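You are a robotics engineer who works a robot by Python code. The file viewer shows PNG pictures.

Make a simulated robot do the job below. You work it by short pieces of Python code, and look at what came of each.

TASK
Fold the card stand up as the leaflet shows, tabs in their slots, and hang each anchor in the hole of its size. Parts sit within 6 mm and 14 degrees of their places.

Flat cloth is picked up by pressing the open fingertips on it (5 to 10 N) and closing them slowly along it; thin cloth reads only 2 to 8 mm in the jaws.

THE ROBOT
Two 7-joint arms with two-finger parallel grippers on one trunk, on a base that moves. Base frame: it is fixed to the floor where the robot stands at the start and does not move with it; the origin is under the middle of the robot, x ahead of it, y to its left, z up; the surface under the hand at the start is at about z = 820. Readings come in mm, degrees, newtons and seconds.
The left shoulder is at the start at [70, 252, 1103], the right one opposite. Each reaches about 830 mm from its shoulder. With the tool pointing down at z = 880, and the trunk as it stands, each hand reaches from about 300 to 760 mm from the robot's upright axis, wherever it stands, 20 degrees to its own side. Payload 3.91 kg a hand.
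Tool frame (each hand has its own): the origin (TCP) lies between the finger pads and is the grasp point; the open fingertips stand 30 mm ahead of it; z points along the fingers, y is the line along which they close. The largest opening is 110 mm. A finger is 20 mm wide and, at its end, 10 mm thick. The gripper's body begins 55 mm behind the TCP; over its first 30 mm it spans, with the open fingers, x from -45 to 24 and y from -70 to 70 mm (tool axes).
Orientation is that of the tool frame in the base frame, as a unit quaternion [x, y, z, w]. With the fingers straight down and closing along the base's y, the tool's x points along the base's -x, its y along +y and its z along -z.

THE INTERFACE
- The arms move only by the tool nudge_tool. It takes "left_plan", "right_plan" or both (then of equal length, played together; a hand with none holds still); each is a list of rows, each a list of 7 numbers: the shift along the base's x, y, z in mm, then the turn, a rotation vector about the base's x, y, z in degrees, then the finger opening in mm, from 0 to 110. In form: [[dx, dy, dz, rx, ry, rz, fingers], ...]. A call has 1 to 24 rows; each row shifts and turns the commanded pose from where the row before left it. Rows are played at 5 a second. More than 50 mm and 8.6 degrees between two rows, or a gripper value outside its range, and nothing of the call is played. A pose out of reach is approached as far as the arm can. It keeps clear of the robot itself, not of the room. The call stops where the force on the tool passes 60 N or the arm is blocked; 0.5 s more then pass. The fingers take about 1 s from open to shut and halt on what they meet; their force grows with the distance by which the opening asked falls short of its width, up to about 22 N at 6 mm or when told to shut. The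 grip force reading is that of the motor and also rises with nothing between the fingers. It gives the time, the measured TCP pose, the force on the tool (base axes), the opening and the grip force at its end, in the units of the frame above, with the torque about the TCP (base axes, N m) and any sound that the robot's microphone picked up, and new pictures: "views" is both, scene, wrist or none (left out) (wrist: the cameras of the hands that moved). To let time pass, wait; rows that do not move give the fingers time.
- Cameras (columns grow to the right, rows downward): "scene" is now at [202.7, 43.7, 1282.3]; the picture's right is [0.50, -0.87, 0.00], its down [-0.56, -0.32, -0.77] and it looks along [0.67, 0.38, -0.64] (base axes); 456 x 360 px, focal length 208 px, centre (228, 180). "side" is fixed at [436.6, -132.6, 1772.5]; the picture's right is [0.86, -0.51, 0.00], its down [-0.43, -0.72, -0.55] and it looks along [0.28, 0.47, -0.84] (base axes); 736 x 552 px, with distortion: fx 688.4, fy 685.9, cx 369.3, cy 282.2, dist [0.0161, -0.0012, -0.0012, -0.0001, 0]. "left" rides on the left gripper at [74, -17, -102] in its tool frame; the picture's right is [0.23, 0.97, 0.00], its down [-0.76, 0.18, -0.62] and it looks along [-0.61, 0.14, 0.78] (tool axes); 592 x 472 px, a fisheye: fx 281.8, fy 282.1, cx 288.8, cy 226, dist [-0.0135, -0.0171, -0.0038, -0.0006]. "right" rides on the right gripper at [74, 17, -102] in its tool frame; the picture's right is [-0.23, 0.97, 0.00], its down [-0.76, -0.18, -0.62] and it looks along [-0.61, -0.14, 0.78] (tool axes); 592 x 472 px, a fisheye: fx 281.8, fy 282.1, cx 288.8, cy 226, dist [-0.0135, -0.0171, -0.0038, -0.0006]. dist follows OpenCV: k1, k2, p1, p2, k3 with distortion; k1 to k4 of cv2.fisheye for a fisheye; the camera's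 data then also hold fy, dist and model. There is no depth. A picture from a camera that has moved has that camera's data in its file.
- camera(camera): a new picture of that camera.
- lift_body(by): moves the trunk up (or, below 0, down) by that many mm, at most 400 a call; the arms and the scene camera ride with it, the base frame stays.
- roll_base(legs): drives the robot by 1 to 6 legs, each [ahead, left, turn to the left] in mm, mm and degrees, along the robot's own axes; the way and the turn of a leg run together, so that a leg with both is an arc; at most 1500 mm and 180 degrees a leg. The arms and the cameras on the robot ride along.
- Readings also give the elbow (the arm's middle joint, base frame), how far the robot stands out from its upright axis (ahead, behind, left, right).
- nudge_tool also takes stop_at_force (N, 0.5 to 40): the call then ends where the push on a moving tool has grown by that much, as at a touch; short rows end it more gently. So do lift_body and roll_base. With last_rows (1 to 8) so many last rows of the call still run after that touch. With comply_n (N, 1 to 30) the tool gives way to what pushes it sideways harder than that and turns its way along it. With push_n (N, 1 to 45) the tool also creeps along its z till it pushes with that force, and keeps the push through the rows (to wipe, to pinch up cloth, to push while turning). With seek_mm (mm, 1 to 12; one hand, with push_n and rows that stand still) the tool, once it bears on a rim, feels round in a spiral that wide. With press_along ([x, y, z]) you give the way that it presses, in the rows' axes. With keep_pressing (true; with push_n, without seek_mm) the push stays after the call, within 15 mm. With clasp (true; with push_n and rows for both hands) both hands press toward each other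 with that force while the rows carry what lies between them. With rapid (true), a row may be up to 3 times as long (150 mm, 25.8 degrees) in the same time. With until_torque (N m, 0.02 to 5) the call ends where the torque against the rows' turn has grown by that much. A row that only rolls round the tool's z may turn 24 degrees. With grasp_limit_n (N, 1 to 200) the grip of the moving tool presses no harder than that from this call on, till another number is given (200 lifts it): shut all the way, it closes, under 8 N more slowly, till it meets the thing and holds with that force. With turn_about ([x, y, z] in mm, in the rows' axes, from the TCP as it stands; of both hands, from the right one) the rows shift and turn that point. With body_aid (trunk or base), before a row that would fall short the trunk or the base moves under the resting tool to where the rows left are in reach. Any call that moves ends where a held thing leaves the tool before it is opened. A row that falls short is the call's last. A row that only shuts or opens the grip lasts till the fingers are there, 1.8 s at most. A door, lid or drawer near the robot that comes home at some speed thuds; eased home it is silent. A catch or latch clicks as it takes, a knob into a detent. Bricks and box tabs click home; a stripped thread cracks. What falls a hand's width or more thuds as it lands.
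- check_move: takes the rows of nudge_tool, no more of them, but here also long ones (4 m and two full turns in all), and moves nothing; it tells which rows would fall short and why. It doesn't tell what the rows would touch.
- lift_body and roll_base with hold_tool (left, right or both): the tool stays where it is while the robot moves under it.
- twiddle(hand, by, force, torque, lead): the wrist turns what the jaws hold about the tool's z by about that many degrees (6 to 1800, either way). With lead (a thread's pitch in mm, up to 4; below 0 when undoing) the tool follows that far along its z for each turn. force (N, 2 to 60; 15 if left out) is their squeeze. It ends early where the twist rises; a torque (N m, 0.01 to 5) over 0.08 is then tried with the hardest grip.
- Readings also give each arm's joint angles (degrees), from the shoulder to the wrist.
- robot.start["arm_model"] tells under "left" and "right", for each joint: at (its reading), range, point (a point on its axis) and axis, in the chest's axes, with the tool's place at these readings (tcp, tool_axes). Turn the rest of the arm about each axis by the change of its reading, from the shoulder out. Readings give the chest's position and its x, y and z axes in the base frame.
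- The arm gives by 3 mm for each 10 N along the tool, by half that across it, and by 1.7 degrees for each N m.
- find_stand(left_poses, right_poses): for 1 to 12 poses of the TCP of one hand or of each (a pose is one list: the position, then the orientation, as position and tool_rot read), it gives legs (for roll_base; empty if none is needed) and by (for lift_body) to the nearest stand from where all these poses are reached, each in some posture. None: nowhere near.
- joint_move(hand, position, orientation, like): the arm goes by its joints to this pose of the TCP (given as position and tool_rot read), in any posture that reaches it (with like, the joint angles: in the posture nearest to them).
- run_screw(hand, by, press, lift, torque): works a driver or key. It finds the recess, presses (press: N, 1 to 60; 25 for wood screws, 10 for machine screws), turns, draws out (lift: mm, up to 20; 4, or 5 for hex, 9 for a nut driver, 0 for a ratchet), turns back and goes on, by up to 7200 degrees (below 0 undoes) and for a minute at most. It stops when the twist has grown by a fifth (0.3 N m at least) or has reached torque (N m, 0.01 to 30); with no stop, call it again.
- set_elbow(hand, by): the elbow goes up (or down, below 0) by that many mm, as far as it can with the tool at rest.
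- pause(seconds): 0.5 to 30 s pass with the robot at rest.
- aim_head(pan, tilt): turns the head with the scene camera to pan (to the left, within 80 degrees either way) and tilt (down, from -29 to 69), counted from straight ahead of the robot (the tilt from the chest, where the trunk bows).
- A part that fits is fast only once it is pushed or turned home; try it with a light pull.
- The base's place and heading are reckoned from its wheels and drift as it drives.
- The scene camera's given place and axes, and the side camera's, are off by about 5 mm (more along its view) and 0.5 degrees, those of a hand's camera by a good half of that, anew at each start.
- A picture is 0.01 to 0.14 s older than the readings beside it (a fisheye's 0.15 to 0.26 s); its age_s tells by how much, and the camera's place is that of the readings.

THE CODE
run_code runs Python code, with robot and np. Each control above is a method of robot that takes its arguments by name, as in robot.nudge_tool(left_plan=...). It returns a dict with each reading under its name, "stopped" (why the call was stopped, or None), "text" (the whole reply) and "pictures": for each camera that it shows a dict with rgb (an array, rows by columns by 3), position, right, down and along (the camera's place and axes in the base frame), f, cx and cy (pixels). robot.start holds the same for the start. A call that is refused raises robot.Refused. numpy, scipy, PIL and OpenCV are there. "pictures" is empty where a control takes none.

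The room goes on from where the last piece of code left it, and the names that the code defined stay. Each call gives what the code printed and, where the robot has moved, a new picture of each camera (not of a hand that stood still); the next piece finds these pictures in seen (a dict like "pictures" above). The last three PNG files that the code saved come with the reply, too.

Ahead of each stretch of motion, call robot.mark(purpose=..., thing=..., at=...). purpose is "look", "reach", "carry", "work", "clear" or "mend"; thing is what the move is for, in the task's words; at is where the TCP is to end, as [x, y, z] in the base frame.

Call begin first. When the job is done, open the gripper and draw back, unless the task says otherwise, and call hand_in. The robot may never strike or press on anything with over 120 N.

Request:
begin()

```text
The code runs in /workdir/runs/start0.
clock: 0.0
left_position: [324.0, 327.3, 1168.2]
left_tool_rot: [-0.001, 1.0, 0.0, 0.0]
left_contact_force: [0.2, -0.5, 0.1]
left_moment: [0.01, -0.01, -0.02]
left_grip_width: 110.2
left_grasp_force: 0.1
left_joint angles: [32.0, 124.2, 31.1, 121.2, 136.4, -96.1, 43.0]
left_elbow: [87.8, 518.3, 1302.1]
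right_position: [462.7, 17.2, 1122.9]
right_tool_rot: [0.0, 1.0, 0.0, 0.0]
right_contact_force: [-0.4, -0.2, -0.3]
right_moment: [-0.03, 0.01, 0.02]
right_grip_width: 110.2
right_grasp_force: 0.0
right_joint angles: [132.4, 5.8, -69.6, 83.1, -78.9, 112.7, -98.1]
right_elbow: [392.8, -256.5, 1187.6]
trunk travel left (down, up): [-368.0, 146.0]
robot x, y, heading: [-1.0, 0.2, -0.2]
stands out: [510.0, 302.0, 600.0, 327.0]
chest position: [53.5, -0.6, 1113.8]
chest axes: [[0.8703, 0.0, -0.4926], [0.0, 1.0, 0.0], [0.4926, 0.0, 0.8703]]
head pan, tilt: [29.8, 39.8]
at 0 s; pictures: scene, right, left, side
```

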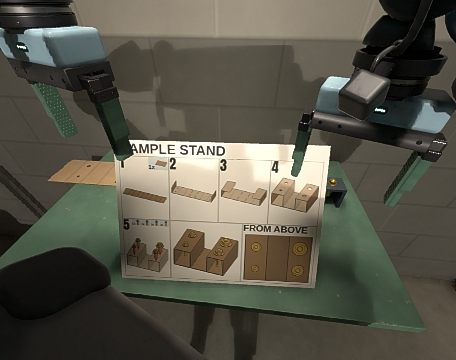

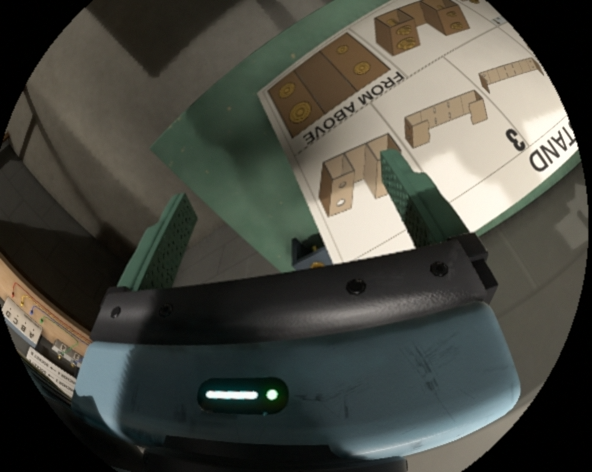

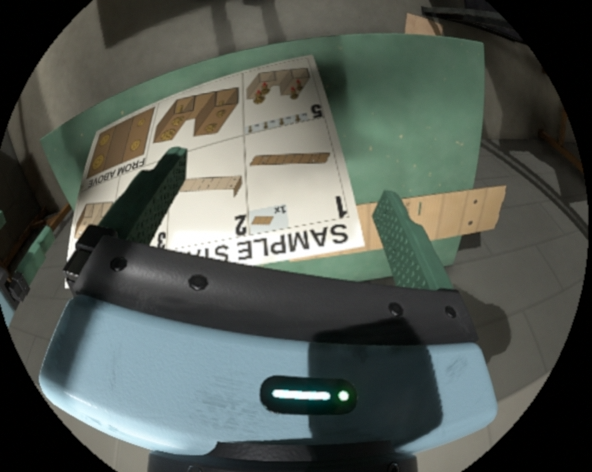

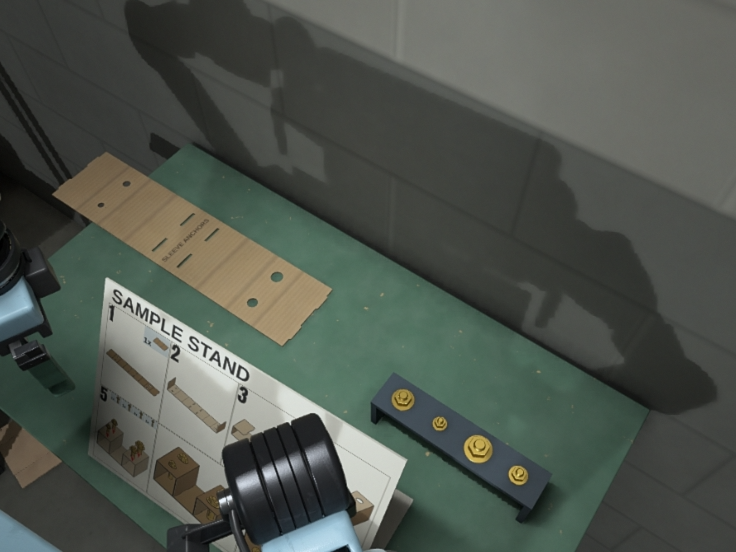

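```python
import numpy as np, cv2, json
from PIL import Image
S=robot.start
print(S.keys())
for k,v in S['pictures'].items():
    print(k,{a:(b if a!='rgb' else b.shape) for a,b in v.items()})
print(S['arm_model'])
def crop(p,box,sc,name):
    im=Image.fromarray(p['rgb'] if isinstance(p,dict) else p).crop(box)
    im=im.resize((int(im.width*sc),int(im.height*sc)),Image.LANCZOS); im.save(name); return name
P=S['pictures']
crop(P['scene'],(110,130,340,300),5,'a.png')
crop(P['side'],(40,130,350,360),4,'b.png')
crop(P['right'],(250,0,592,280),3.5,'c.png')
```

```text
dict_keys(['stopped', 'text', 'clock', 'left_position', 'left_tool_rot', 'left_contact_force', 'left_moment', 'left_grip_width', 'left_grasp_force', 'left_joint angles', 'left_elbow', 'right_position', 'right_tool_rot', 'right_contact_force', 'right_moment', 'right_grip_width', 'right_grasp_force', 'right_joint angles', 'right_elbow', 'trunk travel left (down, up)', 'robot x, y, heading', 'stands out', 'chest position', 'chest axes', 'head pan, tilt', 'pictures', 'arm_model'])
scene {'position': array([ 202.7,   43.7, 1282.3]), 'right': array([ 0.4967, -0.8679,  0.    ]), 'down': array([-0.5551, -0.3177, -0.7687]), 'along': array([ 0.6672,  0.3818, -0.6396]), 'f': 207.8, 'cx': 228.0, 'cy': 180.0, 'age_s': 0.105, 'rgb': (360, 456, 3)}
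right {'position': array([ 387.9,   33.5, 1225.5]), 'right': array([2.284e-01, 9.736e-01, 5.000e-04]), 'down': array([ 0.7604, -0.1787,  0.6243]), 'along': array([ 0.6079, -0.1423, -0.7811]), 'f': 281.8, 'cx': 288.8, 'cy': 226.0, 'fy': 282.1, 'dist': array([-0.0135, -0.0171, -0.0038, -0.0006]), 'model': 'fisheye', 'age_s': 0.212, 'rgb': (472, 592, 3)}
left {'position': array([ 249.7,  309.9, 1269.8]), 'right': array([-0.226 ,  0.9741,  0.0016]), 'down': array([0.7625, 0.1759, 0.6225]), 'along': array([ 0.6061,  0.142 , -0.7826]), 'f': 281.8, 'cx': 288.8, 'cy': 226.0, 'fy': 282.1, 'dist': array([-0.0135, -0.0171, -0.0038, -0.0006]), 'model': 'fisheye', 'age_s': 0.189, 'rgb': (472, 592, 3)}
side {'position': array([ 436.6, -132.6, 1772.5]), 'right': array([ 0.8585, -0.5128,  0.    ]), 'down': array([-0.4289, -0.718 , -0.5482]), 'along': array([ 0.2811,  0.4707, -0.8363]), 'f': 688.4, 'cx': 369.3, 'cy': 282.2, 'fy': 685.9, 'dist': array([ 0.0161, -0.0012, -0.0012, -0.0001,  0.    ]), 'model': 'radial', 'age_s': 0.088, 'rgb': (552, 736, 3)}
{'left': {'at': [31.96, 124.17, 31.14, 121.23, 136.43, -96.07, 42.95], 'range': [[-66.0, 170.0], [-23.0, 147.0], [-147.0, 147.0], [2.0, 144.0], [-164.0, 164.0], [-115.0, 115.0], [-172.0, 172.0]], 'point': [[20.0, 182.0, 0.0], [20.0, 252.0, 0.0], [-9.7, 334.6, 47.6], [-63.9, 518.6, 183.1], [-6.6, 468.8, 252.3], [114.8, 327.3, 346.5], [141.9, 327.3, 298.6]], 'axis': [[0.0, -1.0, 0.0], [0.8484, 0.0, 0.5293], [0.2973, -0.8274, -0.4765], [0.8136, 0.4807, -0.3271], [-0.5814, 0.6773, -0.4508], [-0.5928, -0.7321, -0.3355], [-0.4927, 0.0002, 0.8702]], 'slides': [False, False, False, False, False, False, False], 'tcp': [208.4, 327.2, 181.1], 'tool_axes': [[-0.8702, -0.0003, -0.4927], [-0.0002, 1.0, -0.0003], [0.4927, -0.0002, -0.8702]]}, 'right': {'at':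 [132.44, 5.78, -69.57, 83.09, -78.95, 112.67, -98.15], 'range': [[-66.0, 170.0], [-23.0, 147.0], [-147.0, 147.0], [2.0, 144.0], [-164.0, 164.0], [-115.0, 115.0], [-172.0, 172.0]], 'point': [[20.0, -182.0, 0.0], [20.0, -252.0, 0.0], [93.3, -262.1, 67.0], [259.4, -257.6, 233.1], [274.3, -174.1, 291.2], [258.4, 16.7, 374.7], [285.5, 16.7, 326.9]], 'axis': [[0.0, -1.0, 0.0], [0.6748, 0.0, -0.738], [0.7342, -0.1008, 0.6714], [-0.6583, -0.3473, 0.6678], [-0.0764, 0.9134, 0.3998], [-0.8612, 0.1416, -0.4882], [0.4931, 0.0, -0.87]], 'slides': [False, False, False, False, False, False, False], 'tcp': [352.1, 16.7, 209.4], 'tool_axes': [[-0.87, -0.0001, -0.4931], [-0.0001, 1.0, -0.0001], [0.4931, 0.0, -0.87]]}}
at 0 s; pictures: a.png, b.png, c.png
```

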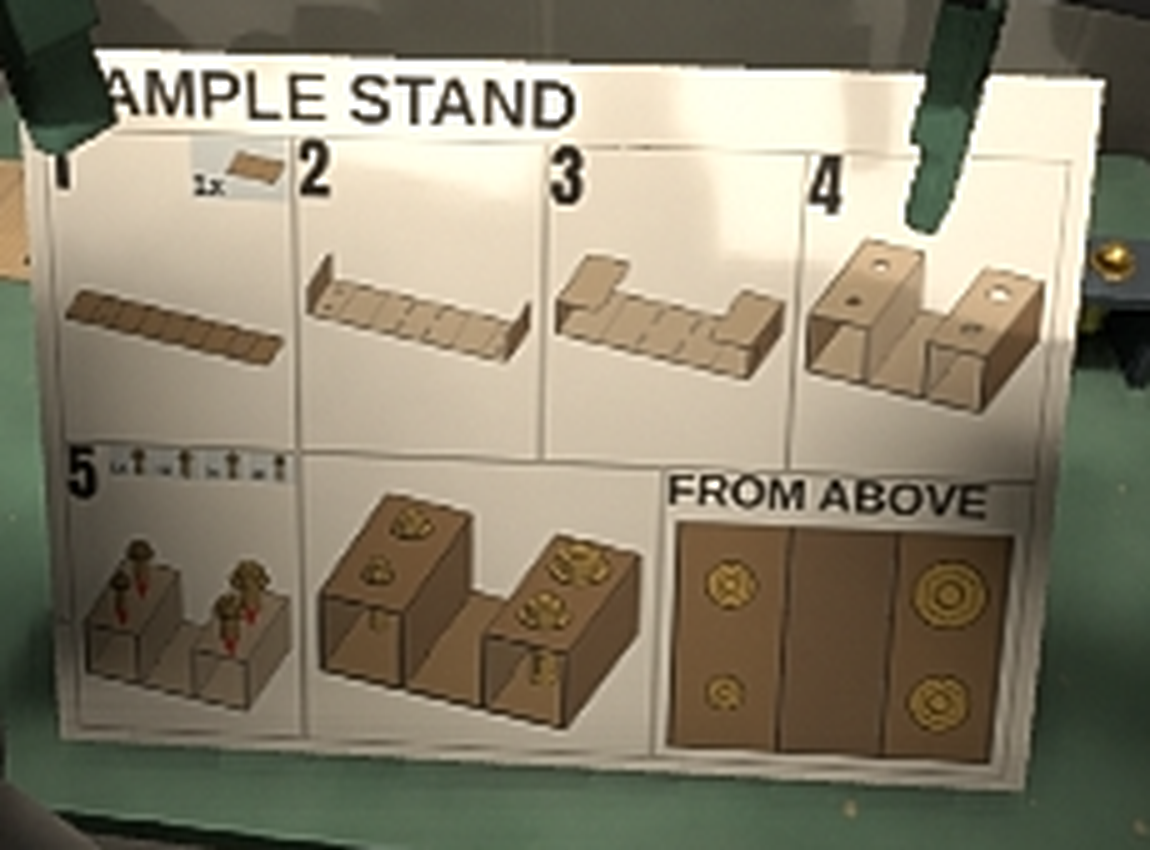

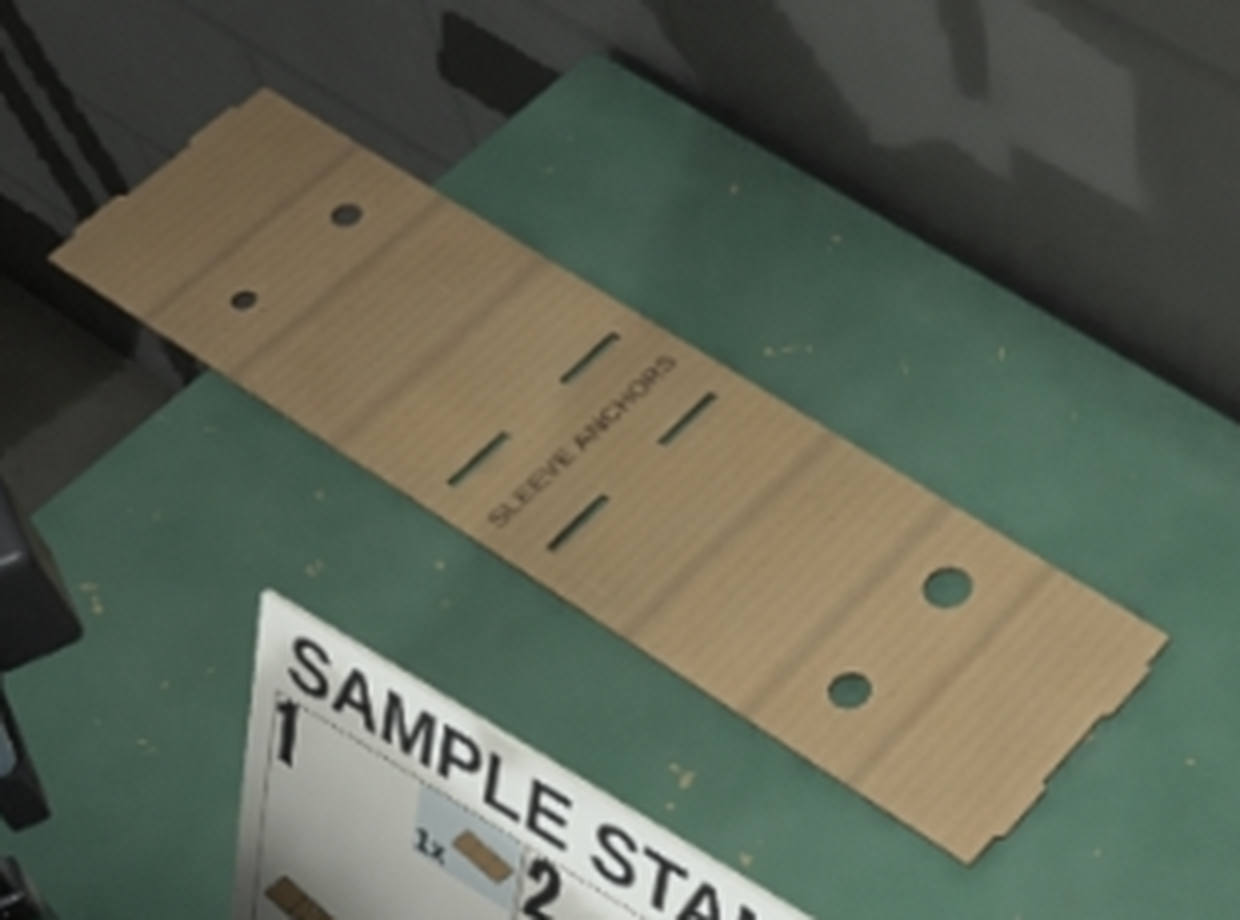

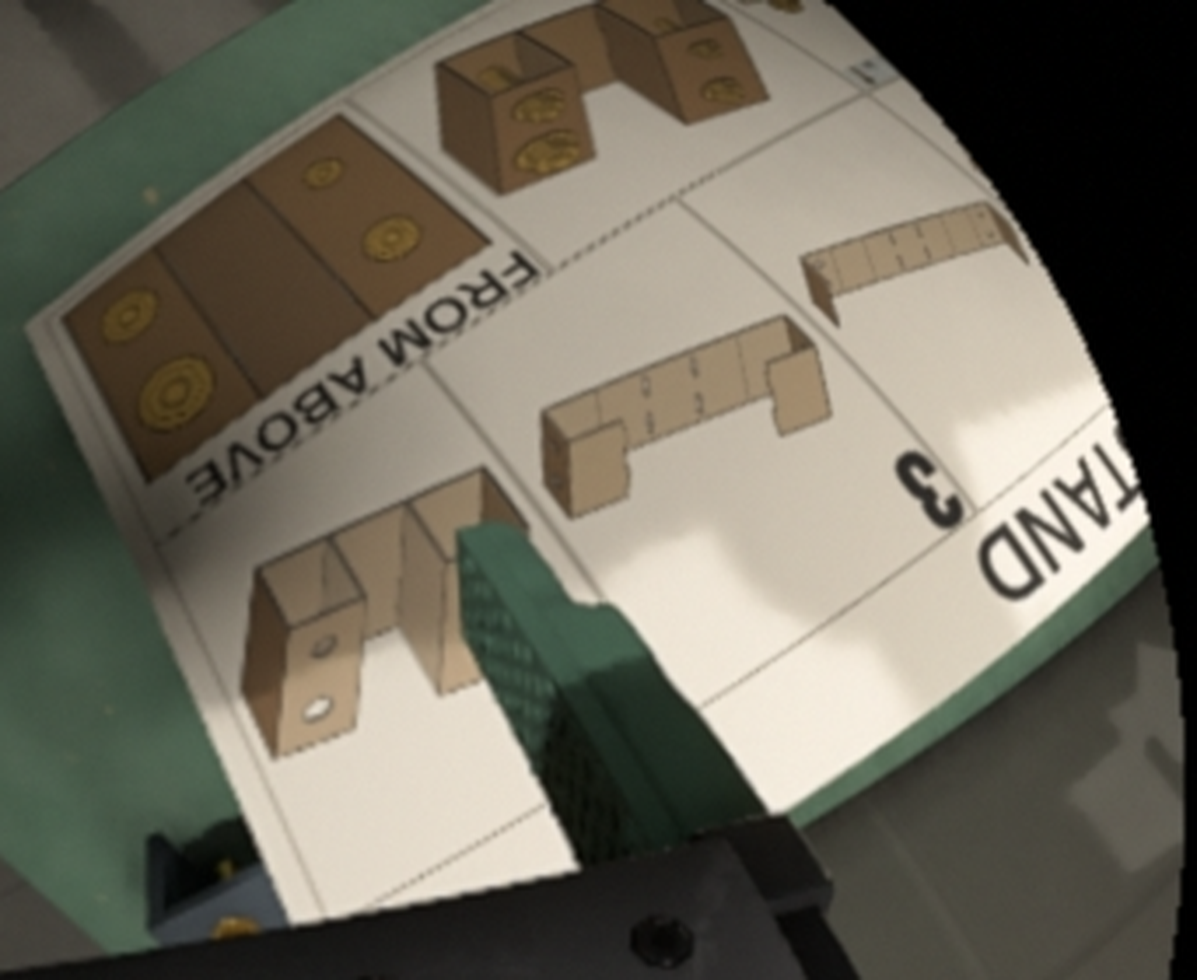

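```python
from scipy.spatial.transform import Rotation as Rot
np.set_printoptions(precision=1,suppress=True,linewidth=160)
def Kmat(p): return np.array([[p['f'],0,p['cx']],[0,p.get('fy',p['f']),p['cy']],[0,0,1.]])
def Rc(p): return np.array([p['right'],p['down'],p['along']],float).T
def ray(p,u,v):
    pt=np.array([[[u,v]]],float); m=p.get('model')
    if m=='fisheye':
        xd=(u-p['cx'])/p['f']; yd=(v-p['cy'])/p['fy']; td=np.hypot(xd,yd); k=p['dist']; t=td
        for _ in range(30):
            f=t*(1+k[0]*t**2+k[1]*t**4+k[2]*t**6+k[3]*t**8)-td
            df=1+3*k[0]*t**2+5*k[1]*t**4+7*k[2]*t**6+9*k[3]*t**8
            t-=f/df
        d=np.array([np.sin(t)*xd/max(td,1e-9),np.sin(t)*yd/max(td,1e-9),np.cos(t)])
    elif m=='radial':
        n=cv2.undistortPoints(pt,Kmat(p),np.array(p['dist'],float))[0,0]; d=np.array([n[0],n[1],1])
    else: d=np.array([(u-p['cx'])/p['f'],(v-p['cy'])/p['f'],1])
    d=Rc(p)@d; return d/np.linalg.norm(d)
def onz(p,u,v,z):
    d=ray(p,u,v); o=np.array(p['position'],float); return o+d*(z-o[2])/d[2]
def proj(p,X):
    X=np.atleast_2d(np.array(X,float)); c=(X-np.array(p['position']))@Rc(p); m=p.get('model')
    if m=='fisheye':
        r=np.hypot(c[:,0],c[:,1]); t=np.arctan2(r,c[:,2]); k=p['dist']
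        td=t*(1+k[0]*t**2+k[1]*t**4+k[2]*t**6+k[3]*t**8)
        return np.stack([p['cx']+p['f']*td*c[:,0]/r,p['cy']+p['fy']*td*c[:,1]/r],1)
    if m=='radial':
        return cv2.projectPoints(c,np.zeros(3),np.zeros(3),Kmat(p),np.array(p['dist'],float))[0][:,0]
    return np.stack([p['cx']+p['f']*c[:,0]/c[:,2],p['cy']+p['f']*c[:,1]/c[:,2]],1)
def tri(obs):
    A=np.zeros((3,3)); b=np.zeros(3)
    for p,u,v in obs:
        d=ray(p,u,v); M=np.eye(3)-np.outer(d,d); A+=M; b+=M@np.array(p['position'])
    X=np.linalg.solve(A,b)
    return X,[float(np.linalg.norm(np.cross(X-p['position'],ray(p,u,v)))) for p,u,v in obs]
sd=P['side']
def b2(x,y): return (40+(x+.5)/4-.5,130+(y+.5)/4-.5)
pts=dict(cLn=(48,258),cLf=(265,87),cRf=(1169,637),cRn=(969,864),h1=(243,300),h2=(346,214),h3=(849,690),h4=(947,587),
 s1a=(449,484),s1b=(507,434),s2a=(562,381),s2b=(617,335),s3a=(550,548),s3b=(606,496),s4a=(660,443),s4b=(715,395),
 tabFL=(603,52),edgeL1=(437,187),edgeL2=(212,372),edgeL3=(35,515),edgeF=(1238,428))
for k,v in pts.items(): print(k,onz(sd,*b2(*v),821))
for k,v in dict(tabFR=(649,410),R2=(573,550)).items(): print(k,onz(sd,*v,820))
crop(P['side'],(350,350,580,540),5,'a.png')
crop(P['left'],(340,0,592,290),4,'b.png')
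crop(P['side'],(0,250,430,552),3,'c.png')
```

```text
cLn [363.7 858.2 821. ]
cLf [482.3 910.3 821. ]
cRf [696.9 423.2 821. ]
cRn [578.7 370.9 821. ]
h1 [430.5 790.2 821. ]
h2 [487.3 815.4 821. ]
h3 [573.1 467.2 821. ]
h4 [629.8 492.1 821. ]
s1a [471.9 647.8 821. ]
s1b [503.  660.2 821. ]
s2a [534.5 675.2 821. ]
s2b [565.2 686.9 821. ]
s3a [496.  594.8 821. ]
s3b [526.6 607.8 821. ]
s4a [557.6 622.1 821. ]
s4b [588.5 634.1 821. ]
tabFL [627.5 850.8 821. ]
edgeL1 [528.8 809.9 821. ]
edgeL2 [405.4 757.7 821. ]
edgeL3 [316.8 721.2 821. ]
edgeF [774.9 501.9 821. ]
tabFR [994.1  -1.4 820. ]
R2 [769.9 -96.7 820. ]
at 0 s; pictures: a.png, b.png, c.png
```

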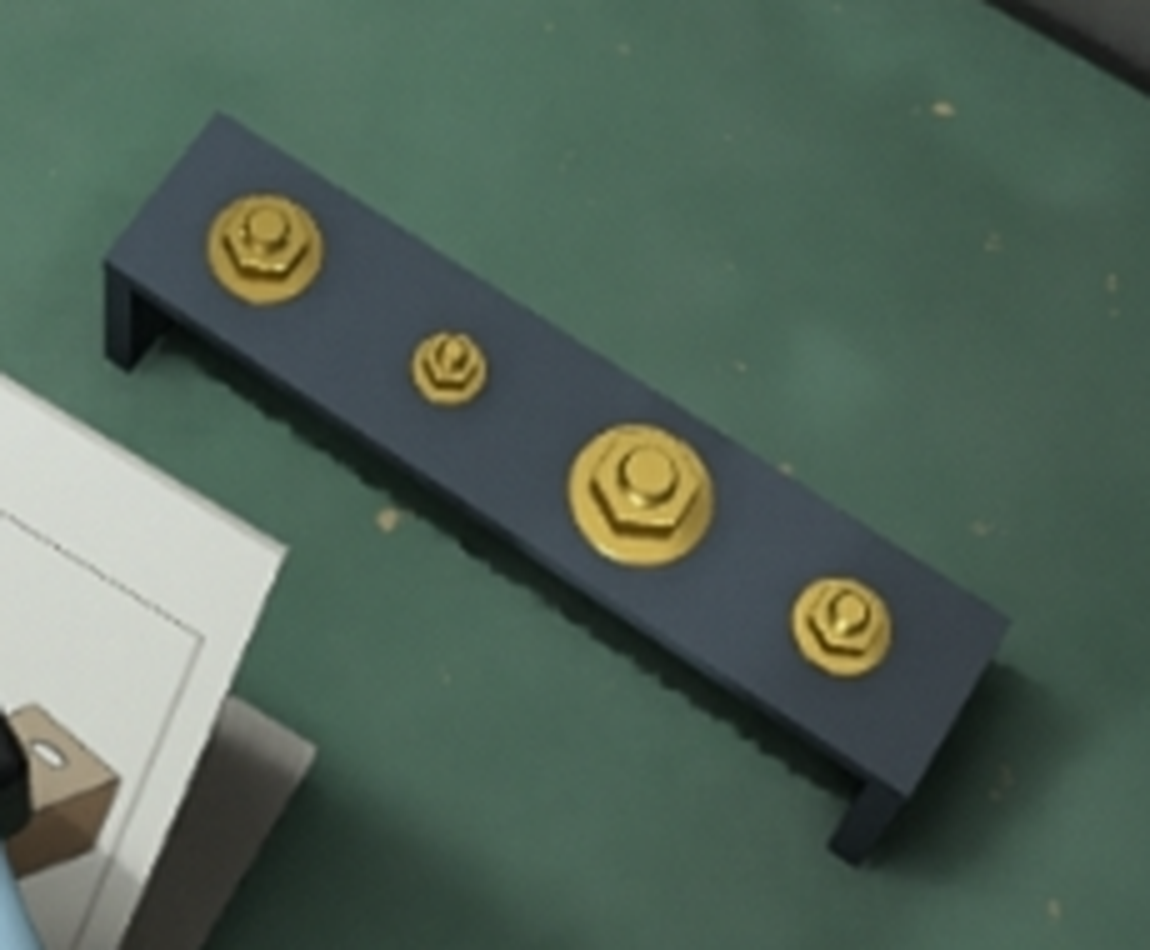

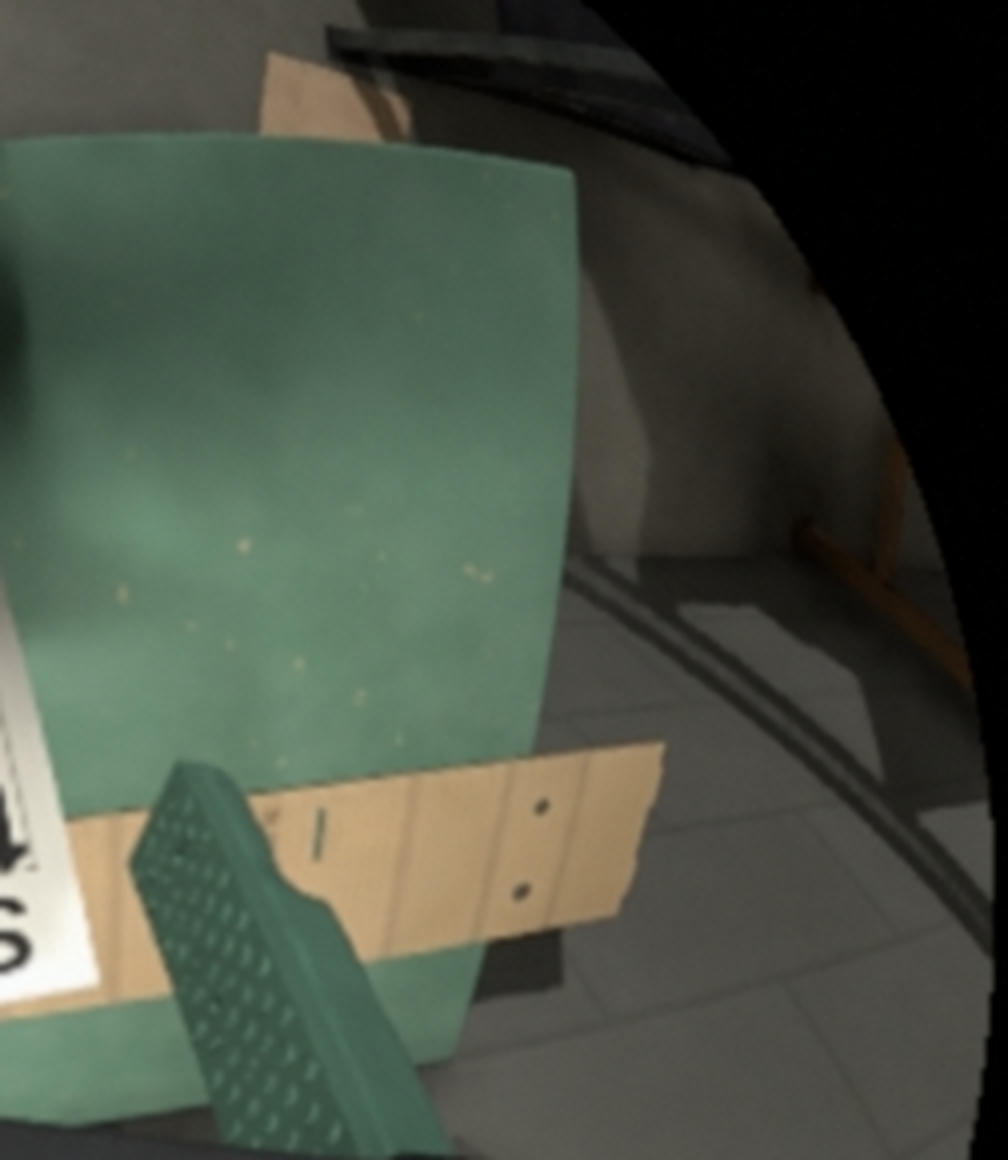

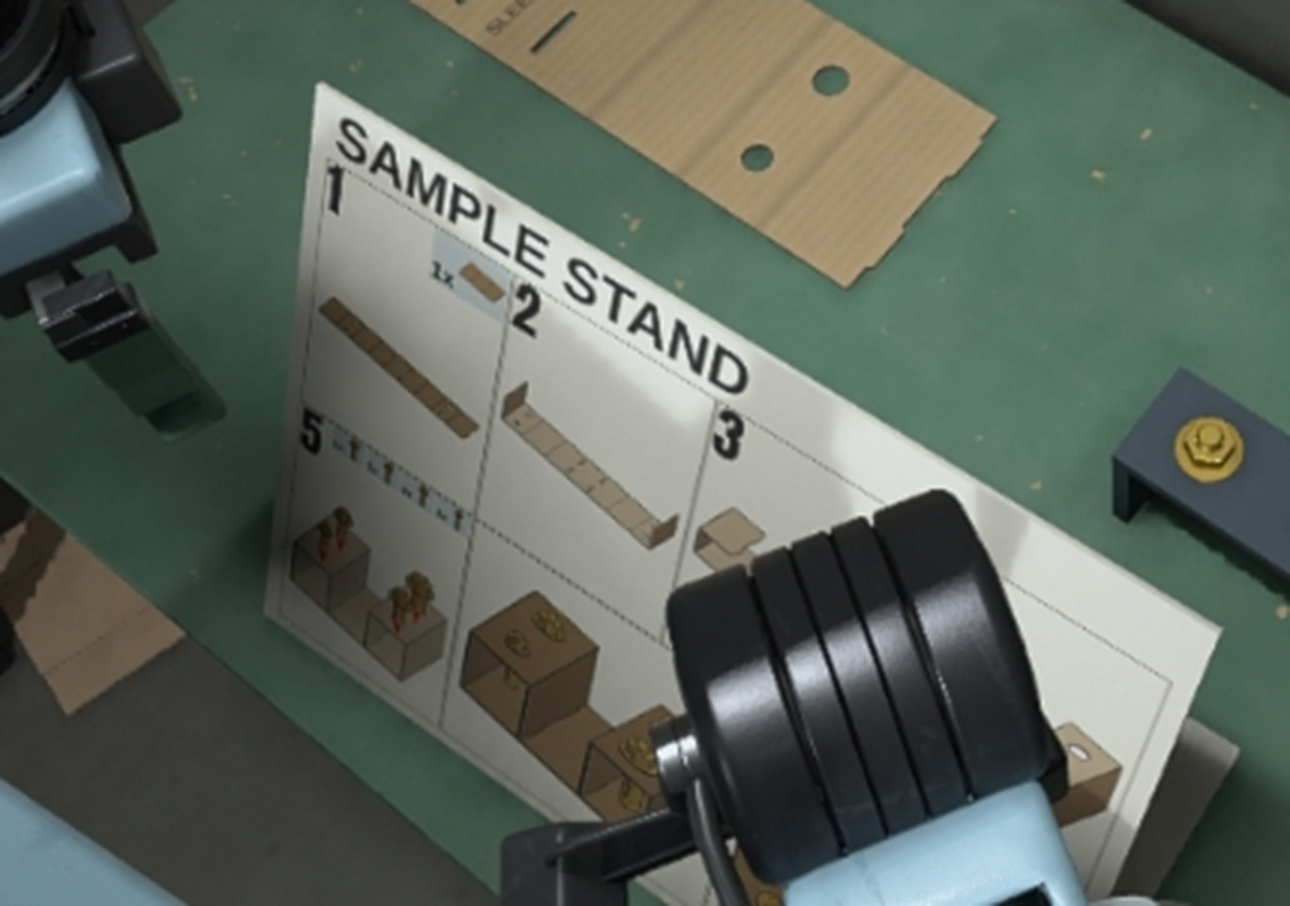

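```python
L=P['left']; sc=P['scene']; Rr=P['right']
def cb(box,s): return lambda x,y:(box[0]+(x+.5)/s-.5,box[1]+(y+.5)/s-.5)
lb=cb((340,0),4)
for k,v in dict(cLn=(665,742),cLf=(617,914),h1=(542,806),h2=(521,891),s1a=(322,808),s1b=(317,861)).items():
    print(k,tri([(sd,*b2(*pts[k])),(L,*lb(*v))]),onz(L,*lb(*v),821))
print('table NL',onz(L,*lb(574,172),820),'FL',onz(L,*lb(453,1058),820))
print('table NR',onz(Rr,151,147,820),onz(sc,424,332,820))
c3=cb((0,250),3); a5=cb((110,130),5)
print('leaf TL',tri([(sd,*c3(318,83)),(L,*lb(99,985))]))
print('leaf TR',tri([(sd,*c3(1222,630)),(sc,*a5(1105,80))]))
print('leaf BL',tri([(sd,*c3(265,612)),(sc,*a5(60,738)),(L,313,55)]))
print('leaf BR',tri([(sc,*a5(1026,790)),(Rr,257,93)]))
ang=np.radians(23.5); 
eu=np.array([np.cos(ang),np.sin(ang),0]); ev=np.array([-np.sin(ang),np.cos(ang),0]); ez=np.array([0,0,1.])
def rect(p,o,ex,ey,xr,yr,s,name=None,grid=None):
    xs=np.arange(xr[0],xr[1],1/s); ys=np.arange(yr[0],yr[1],1/s)
    X,Y=np.meshgrid(xs,ys); W=o+X.reshape(-1,1)*ex+Y.reshape(-1,1)*ey
    uv=proj(p,W).reshape(len(ys),len(xs),2).astype(np.float32)
    im=cv2.remap(p['rgb'],uv[...,0],uv[...,1],cv2.INTER_CUBIC)
    if name:
        im2=im.copy()
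        if grid:
            for x in np.arange(np.ceil(xr[0]/grid)*grid,xr[1],grid):
                c=int(round((x-xr[0])*s)); cv2.line(im2,(c,0),(c,12),(255,255,0),1); cv2.putText(im2,str(int(x)),(c+2,22),0,0.4,(255,255,0),1)
                for y in np.arange(np.ceil(yr[0]/grid)*grid,yr[1],grid):
                    cv2.circle(im2,(c,int(round((y-yr[0])*s))),1,(255,0,0),-1)
            for y in np.arange(np.ceil(yr[0]/grid)*grid,yr[1],grid):
                r=int(round((y-yr[0])*s)); cv2.line(im2,(0,r),(12,r),(255,255,0),1); cv2.putText(im2,str(int(y)),(14,r+4),0,0.4,(255,255,0),1)
        Image.fromarray(im2).save(name)
    return im
C0=np.mean([onz(sd,*b2(*pts[k]),821) for k in ['cLn','cLf','cRf','cRn']],0); print(C0)
im=rect(sd,C0,-ev,-eu,(-300,300),(-100,100),2.5,'a.png',20)
im=rect(sd,C0,-ev,-eu,(-700,900),(-300,700),0.9,'b.png',100)
```

```text
cLn (array([364.9, 849.1, 827.1]), [2.0432631496655547, 2.04326314966558]) [366.8 853.5 821. ]
cLf (array([482.6, 900.1, 827.5]), [2.2166806884943213, 2.2166806884943275]) [485.9 905.2 821. ]
h1 (array([430.9, 780. , 828. ]), [2.499614999502211, 2.4996149995020684]) [433.4 783.8 821. ]
h2 (array([487.4, 805.6, 826.8]), [2.8689997861669165, 2.8689997861668446]) [489.9 807.9 821. ]
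s1a (array([471.2, 637.9, 829. ]), [2.6067487997332432, 2.606748799733235]) [474.  640.6 821. ]
s1b (array([502.3, 651.9, 828.1]), [1.911163640206978, 1.9111636402069103]) [505.4 654.9 821. ]
table NL [117.  633.1 820. ] FL [626.3 849.5 820. ]
table NR [ 487.7 -224.9  820. ] [ 483.4 -213.7  820. ]
leaf TL (array([ 400. ,  417.6, 1086.8]), [2.3384785010914872, 2.338478501091436])
leaf TR (array([ 588.9,   46.8, 1085.6]), [0.9333447780454042, 0.9333447780454146])
leaf BL (array([268.6, 350.1, 832.9]), [1.5425961863088817, 3.4456521323590024, 1.9904323562519979])
leaf BR (array([453.5, -22.1, 840. ]), [3.874138710825565, 3.87413871082555])
[530.4 640.7 821. ]
at 0 s; pictures: a.png, b.png
```

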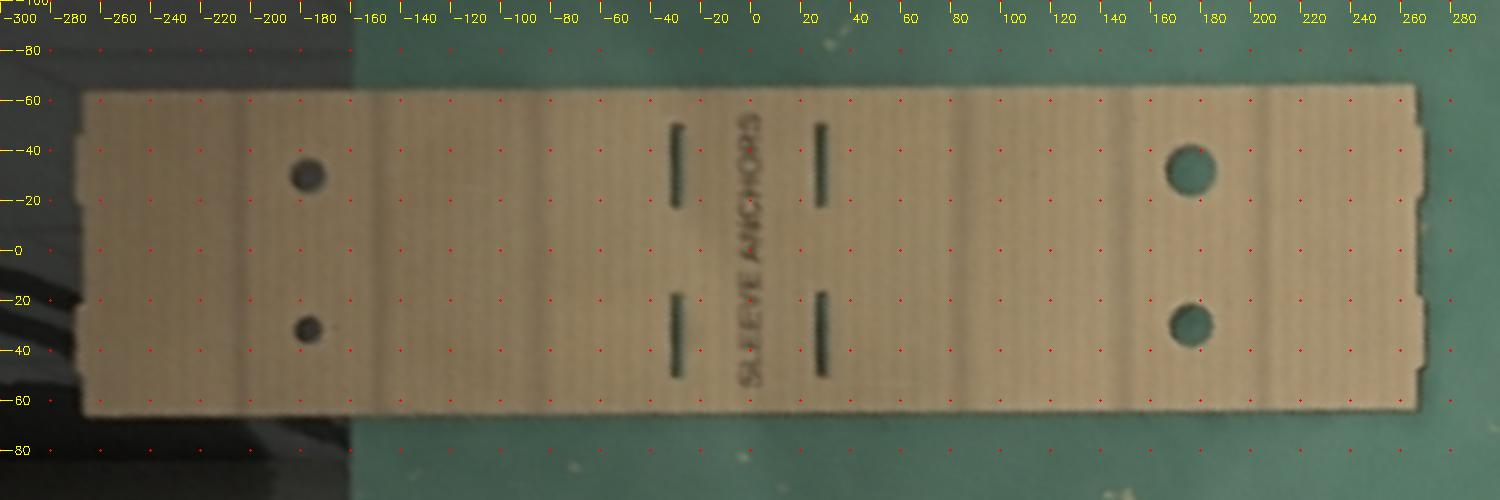

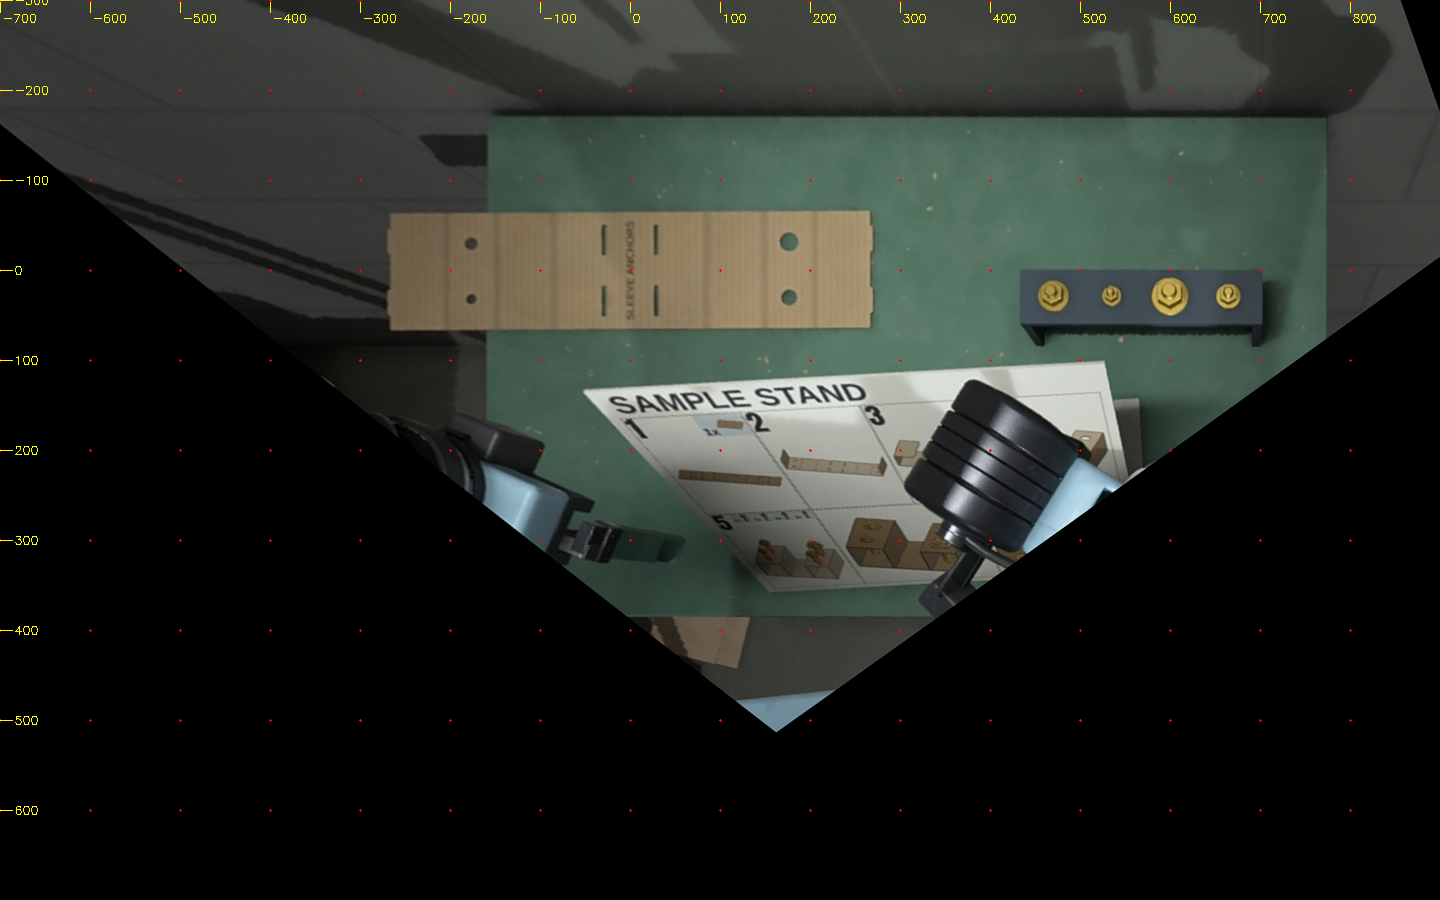

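```python
robot.mark(purpose="look",thing="floor beside the table, toward the card",at=S['left_position'])
r=robot.aim_head(pan=75,tilt=50)
print(r['text'])
h1=r['pictures']['scene']
crop(h1,(0,0,456,360),3,'a.png')
```

```text
clock: 1.5
left_position: [324.1, 327.3, 1168.2]
left_tool_rot: [-0.001, 1.0, 0.0, 0.0]
left_contact_force: [1.0, 0.7, -0.6]
left_moment: [0.01, -0.03, 0.02]
left_grip_width: 110.2
left_grasp_force: 0.0
left_joint angles: [32.0, 124.2, 31.1, 121.2, 136.4, -96.1, 42.9]
left_elbow: [87.8, 518.3, 1302.1]
right_position: [462.7, 17.1, 1122.9]
right_tool_rot: [0.0, 1.0, 0.0, 0.0]
right_contact_force: [-0.4, -0.3, -0.3]
right_moment: [-0.04, 0.02, -0.01]
right_grip_width: 110.2
right_grasp_force: 0.1
right_joint angles: [132.4, 5.8, -69.6, 83.1, -78.9, 112.7, -98.1]
right_elbow: [392.8, -256.5, 1187.6]
trunk travel left (down, up): [-368.0, 146.0]
robot x, y, heading: [-1.0, 0.2, -0.2]
stands out: [510.0, 302.0, 600.0, 327.0]
chest position: [53.5, -0.6, 1113.8]
chest axes: [[0.8703, 0.0, -0.4925], [0.0, 1.0, 0.0], [0.4925, 0.0, 0.8703]]
head pan, tilt: [74.9, 50.0]
at 2 s; pictures: scene, side, a.png
```

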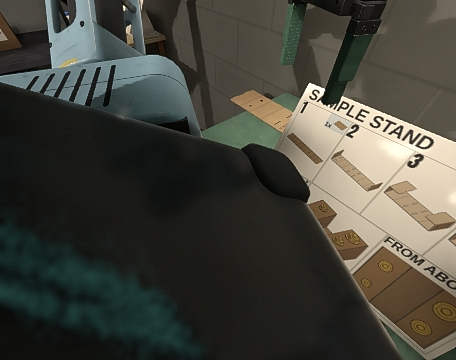

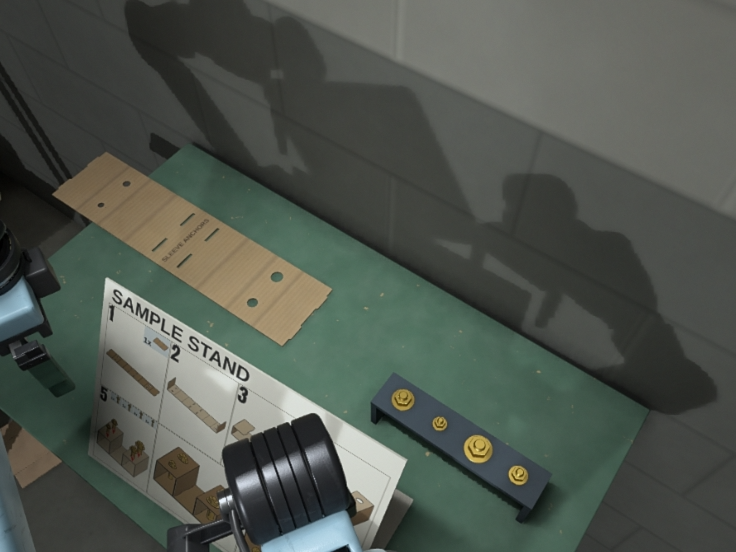

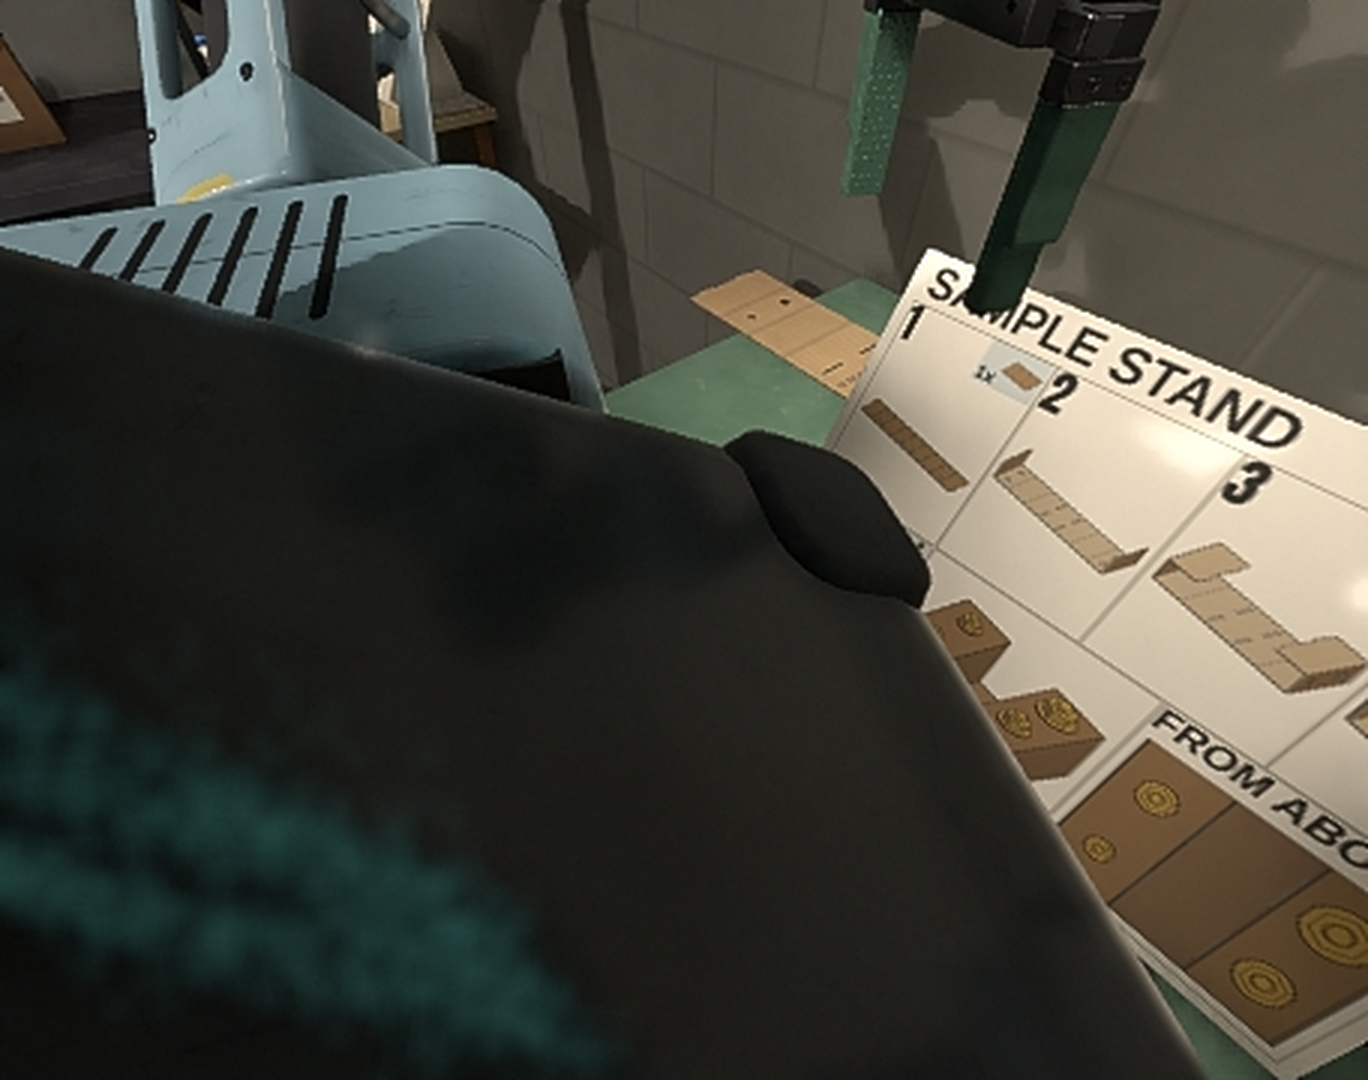

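```python
eX=-ev; eY=eu
C0=np.array([531.0,636.0,0.])
def T(p): 
    p=np.array(p,float); d=p-C0; return np.stack([d@eX,d@eY,d[...,2]],-1)
def W(X,Y,z): return C0+X*eX+Y*eY+z*ez
L2=robot.camera(camera='left')['pictures']['left']
def gam(p,g=0.55):
    q=dict(p); q['rgb']=(255*(p['rgb']/255.)**g).astype(np.uint8); return q
crop(gam(L2),(0,0,592,472),2.4,'a.png')
im=rect(gam(L2),C0,eX,-eY,(-2500,1200),(-400,1800),0.38,'b.png',200)
print('dark bench corner ray',[ (z,T(onz(L2,*lb(328,30),z))) for z in (0,200,400,600,750,850)])
print('dark bench end ray',[ (z,T(onz(L2,*lb(730,165),z))) for z in (0,200,400,600,750,850)])
for uv in [(0,72),(50,62),(47,31),(15,34)]:
    print(uv,[(z,T(onz(h1,*uv,z))) for z in (400,600,750,850)])
print(T([0,0,0]))
crop(gam(P['scene']),(0,180,456,360),3,'c.png')
```

```text
dark bench corner ray [(0, array([-442.2, -514.1,    0. ])), (200, array([-343.1, -494.2,  200. ])), (400, array([-244. , -474.4,  400. ])), (600, array([-144.9, -454.5,  600. ])), (750, array([ -70.6, -439.6,  750. ])), (850, array([ -21.1, -429.7,  850. ]))]
dark bench end ray [(0, array([-1140.4,  -446. ,     0. ])), (200, array([-931.4, -436.9,  200. ])), (400, array([-722.3, -427.7,  400. ])), (600, array([-513.2, -418.6,  600. ])), (750, array([-356.4, -411.7,  750. ])), (850, array([-251.9, -407.2,  850. ]))]
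(0, 72) [(400, array([-2645.6,  -994.7,   400. ])), (600, array([-1952.5,  -898. ,   600. ])), (750, array([-1432.7,  -825.5,   750. ])), (850, array([-1086.2,  -777.1,   850. ]))]
(50, 62) [(400, array([-2615.4,  -570.8,   400. ])), (600, array([-1929.3,  -571.8,   600. ])), (750, array([-1414.7,  -572.6,   750. ])), (850, array([-1071.6,  -573.1,   850. ]))]
(47, 31) [(400, array([-3828.6,  -399.2,   400. ])), (600, array([-2862.7,  -439.8,   600. ])), (750, array([-2138.3,  -470.2,   750. ])), (850, array([-1655.3,  -490.5,   850. ]))]
(15, 34) [(400, array([-3945.8,  -755.2,   400. ])), (600, array([-2952.9,  -713.7,   600. ])), (750, array([-2208.2,  -682.6,   750. ])), (850, array([-1711.7,  -661.8,   850. ]))]
[ 371.5 -740.6    0. ]
at 2 s; pictures: a.png, b.png, c.png
```

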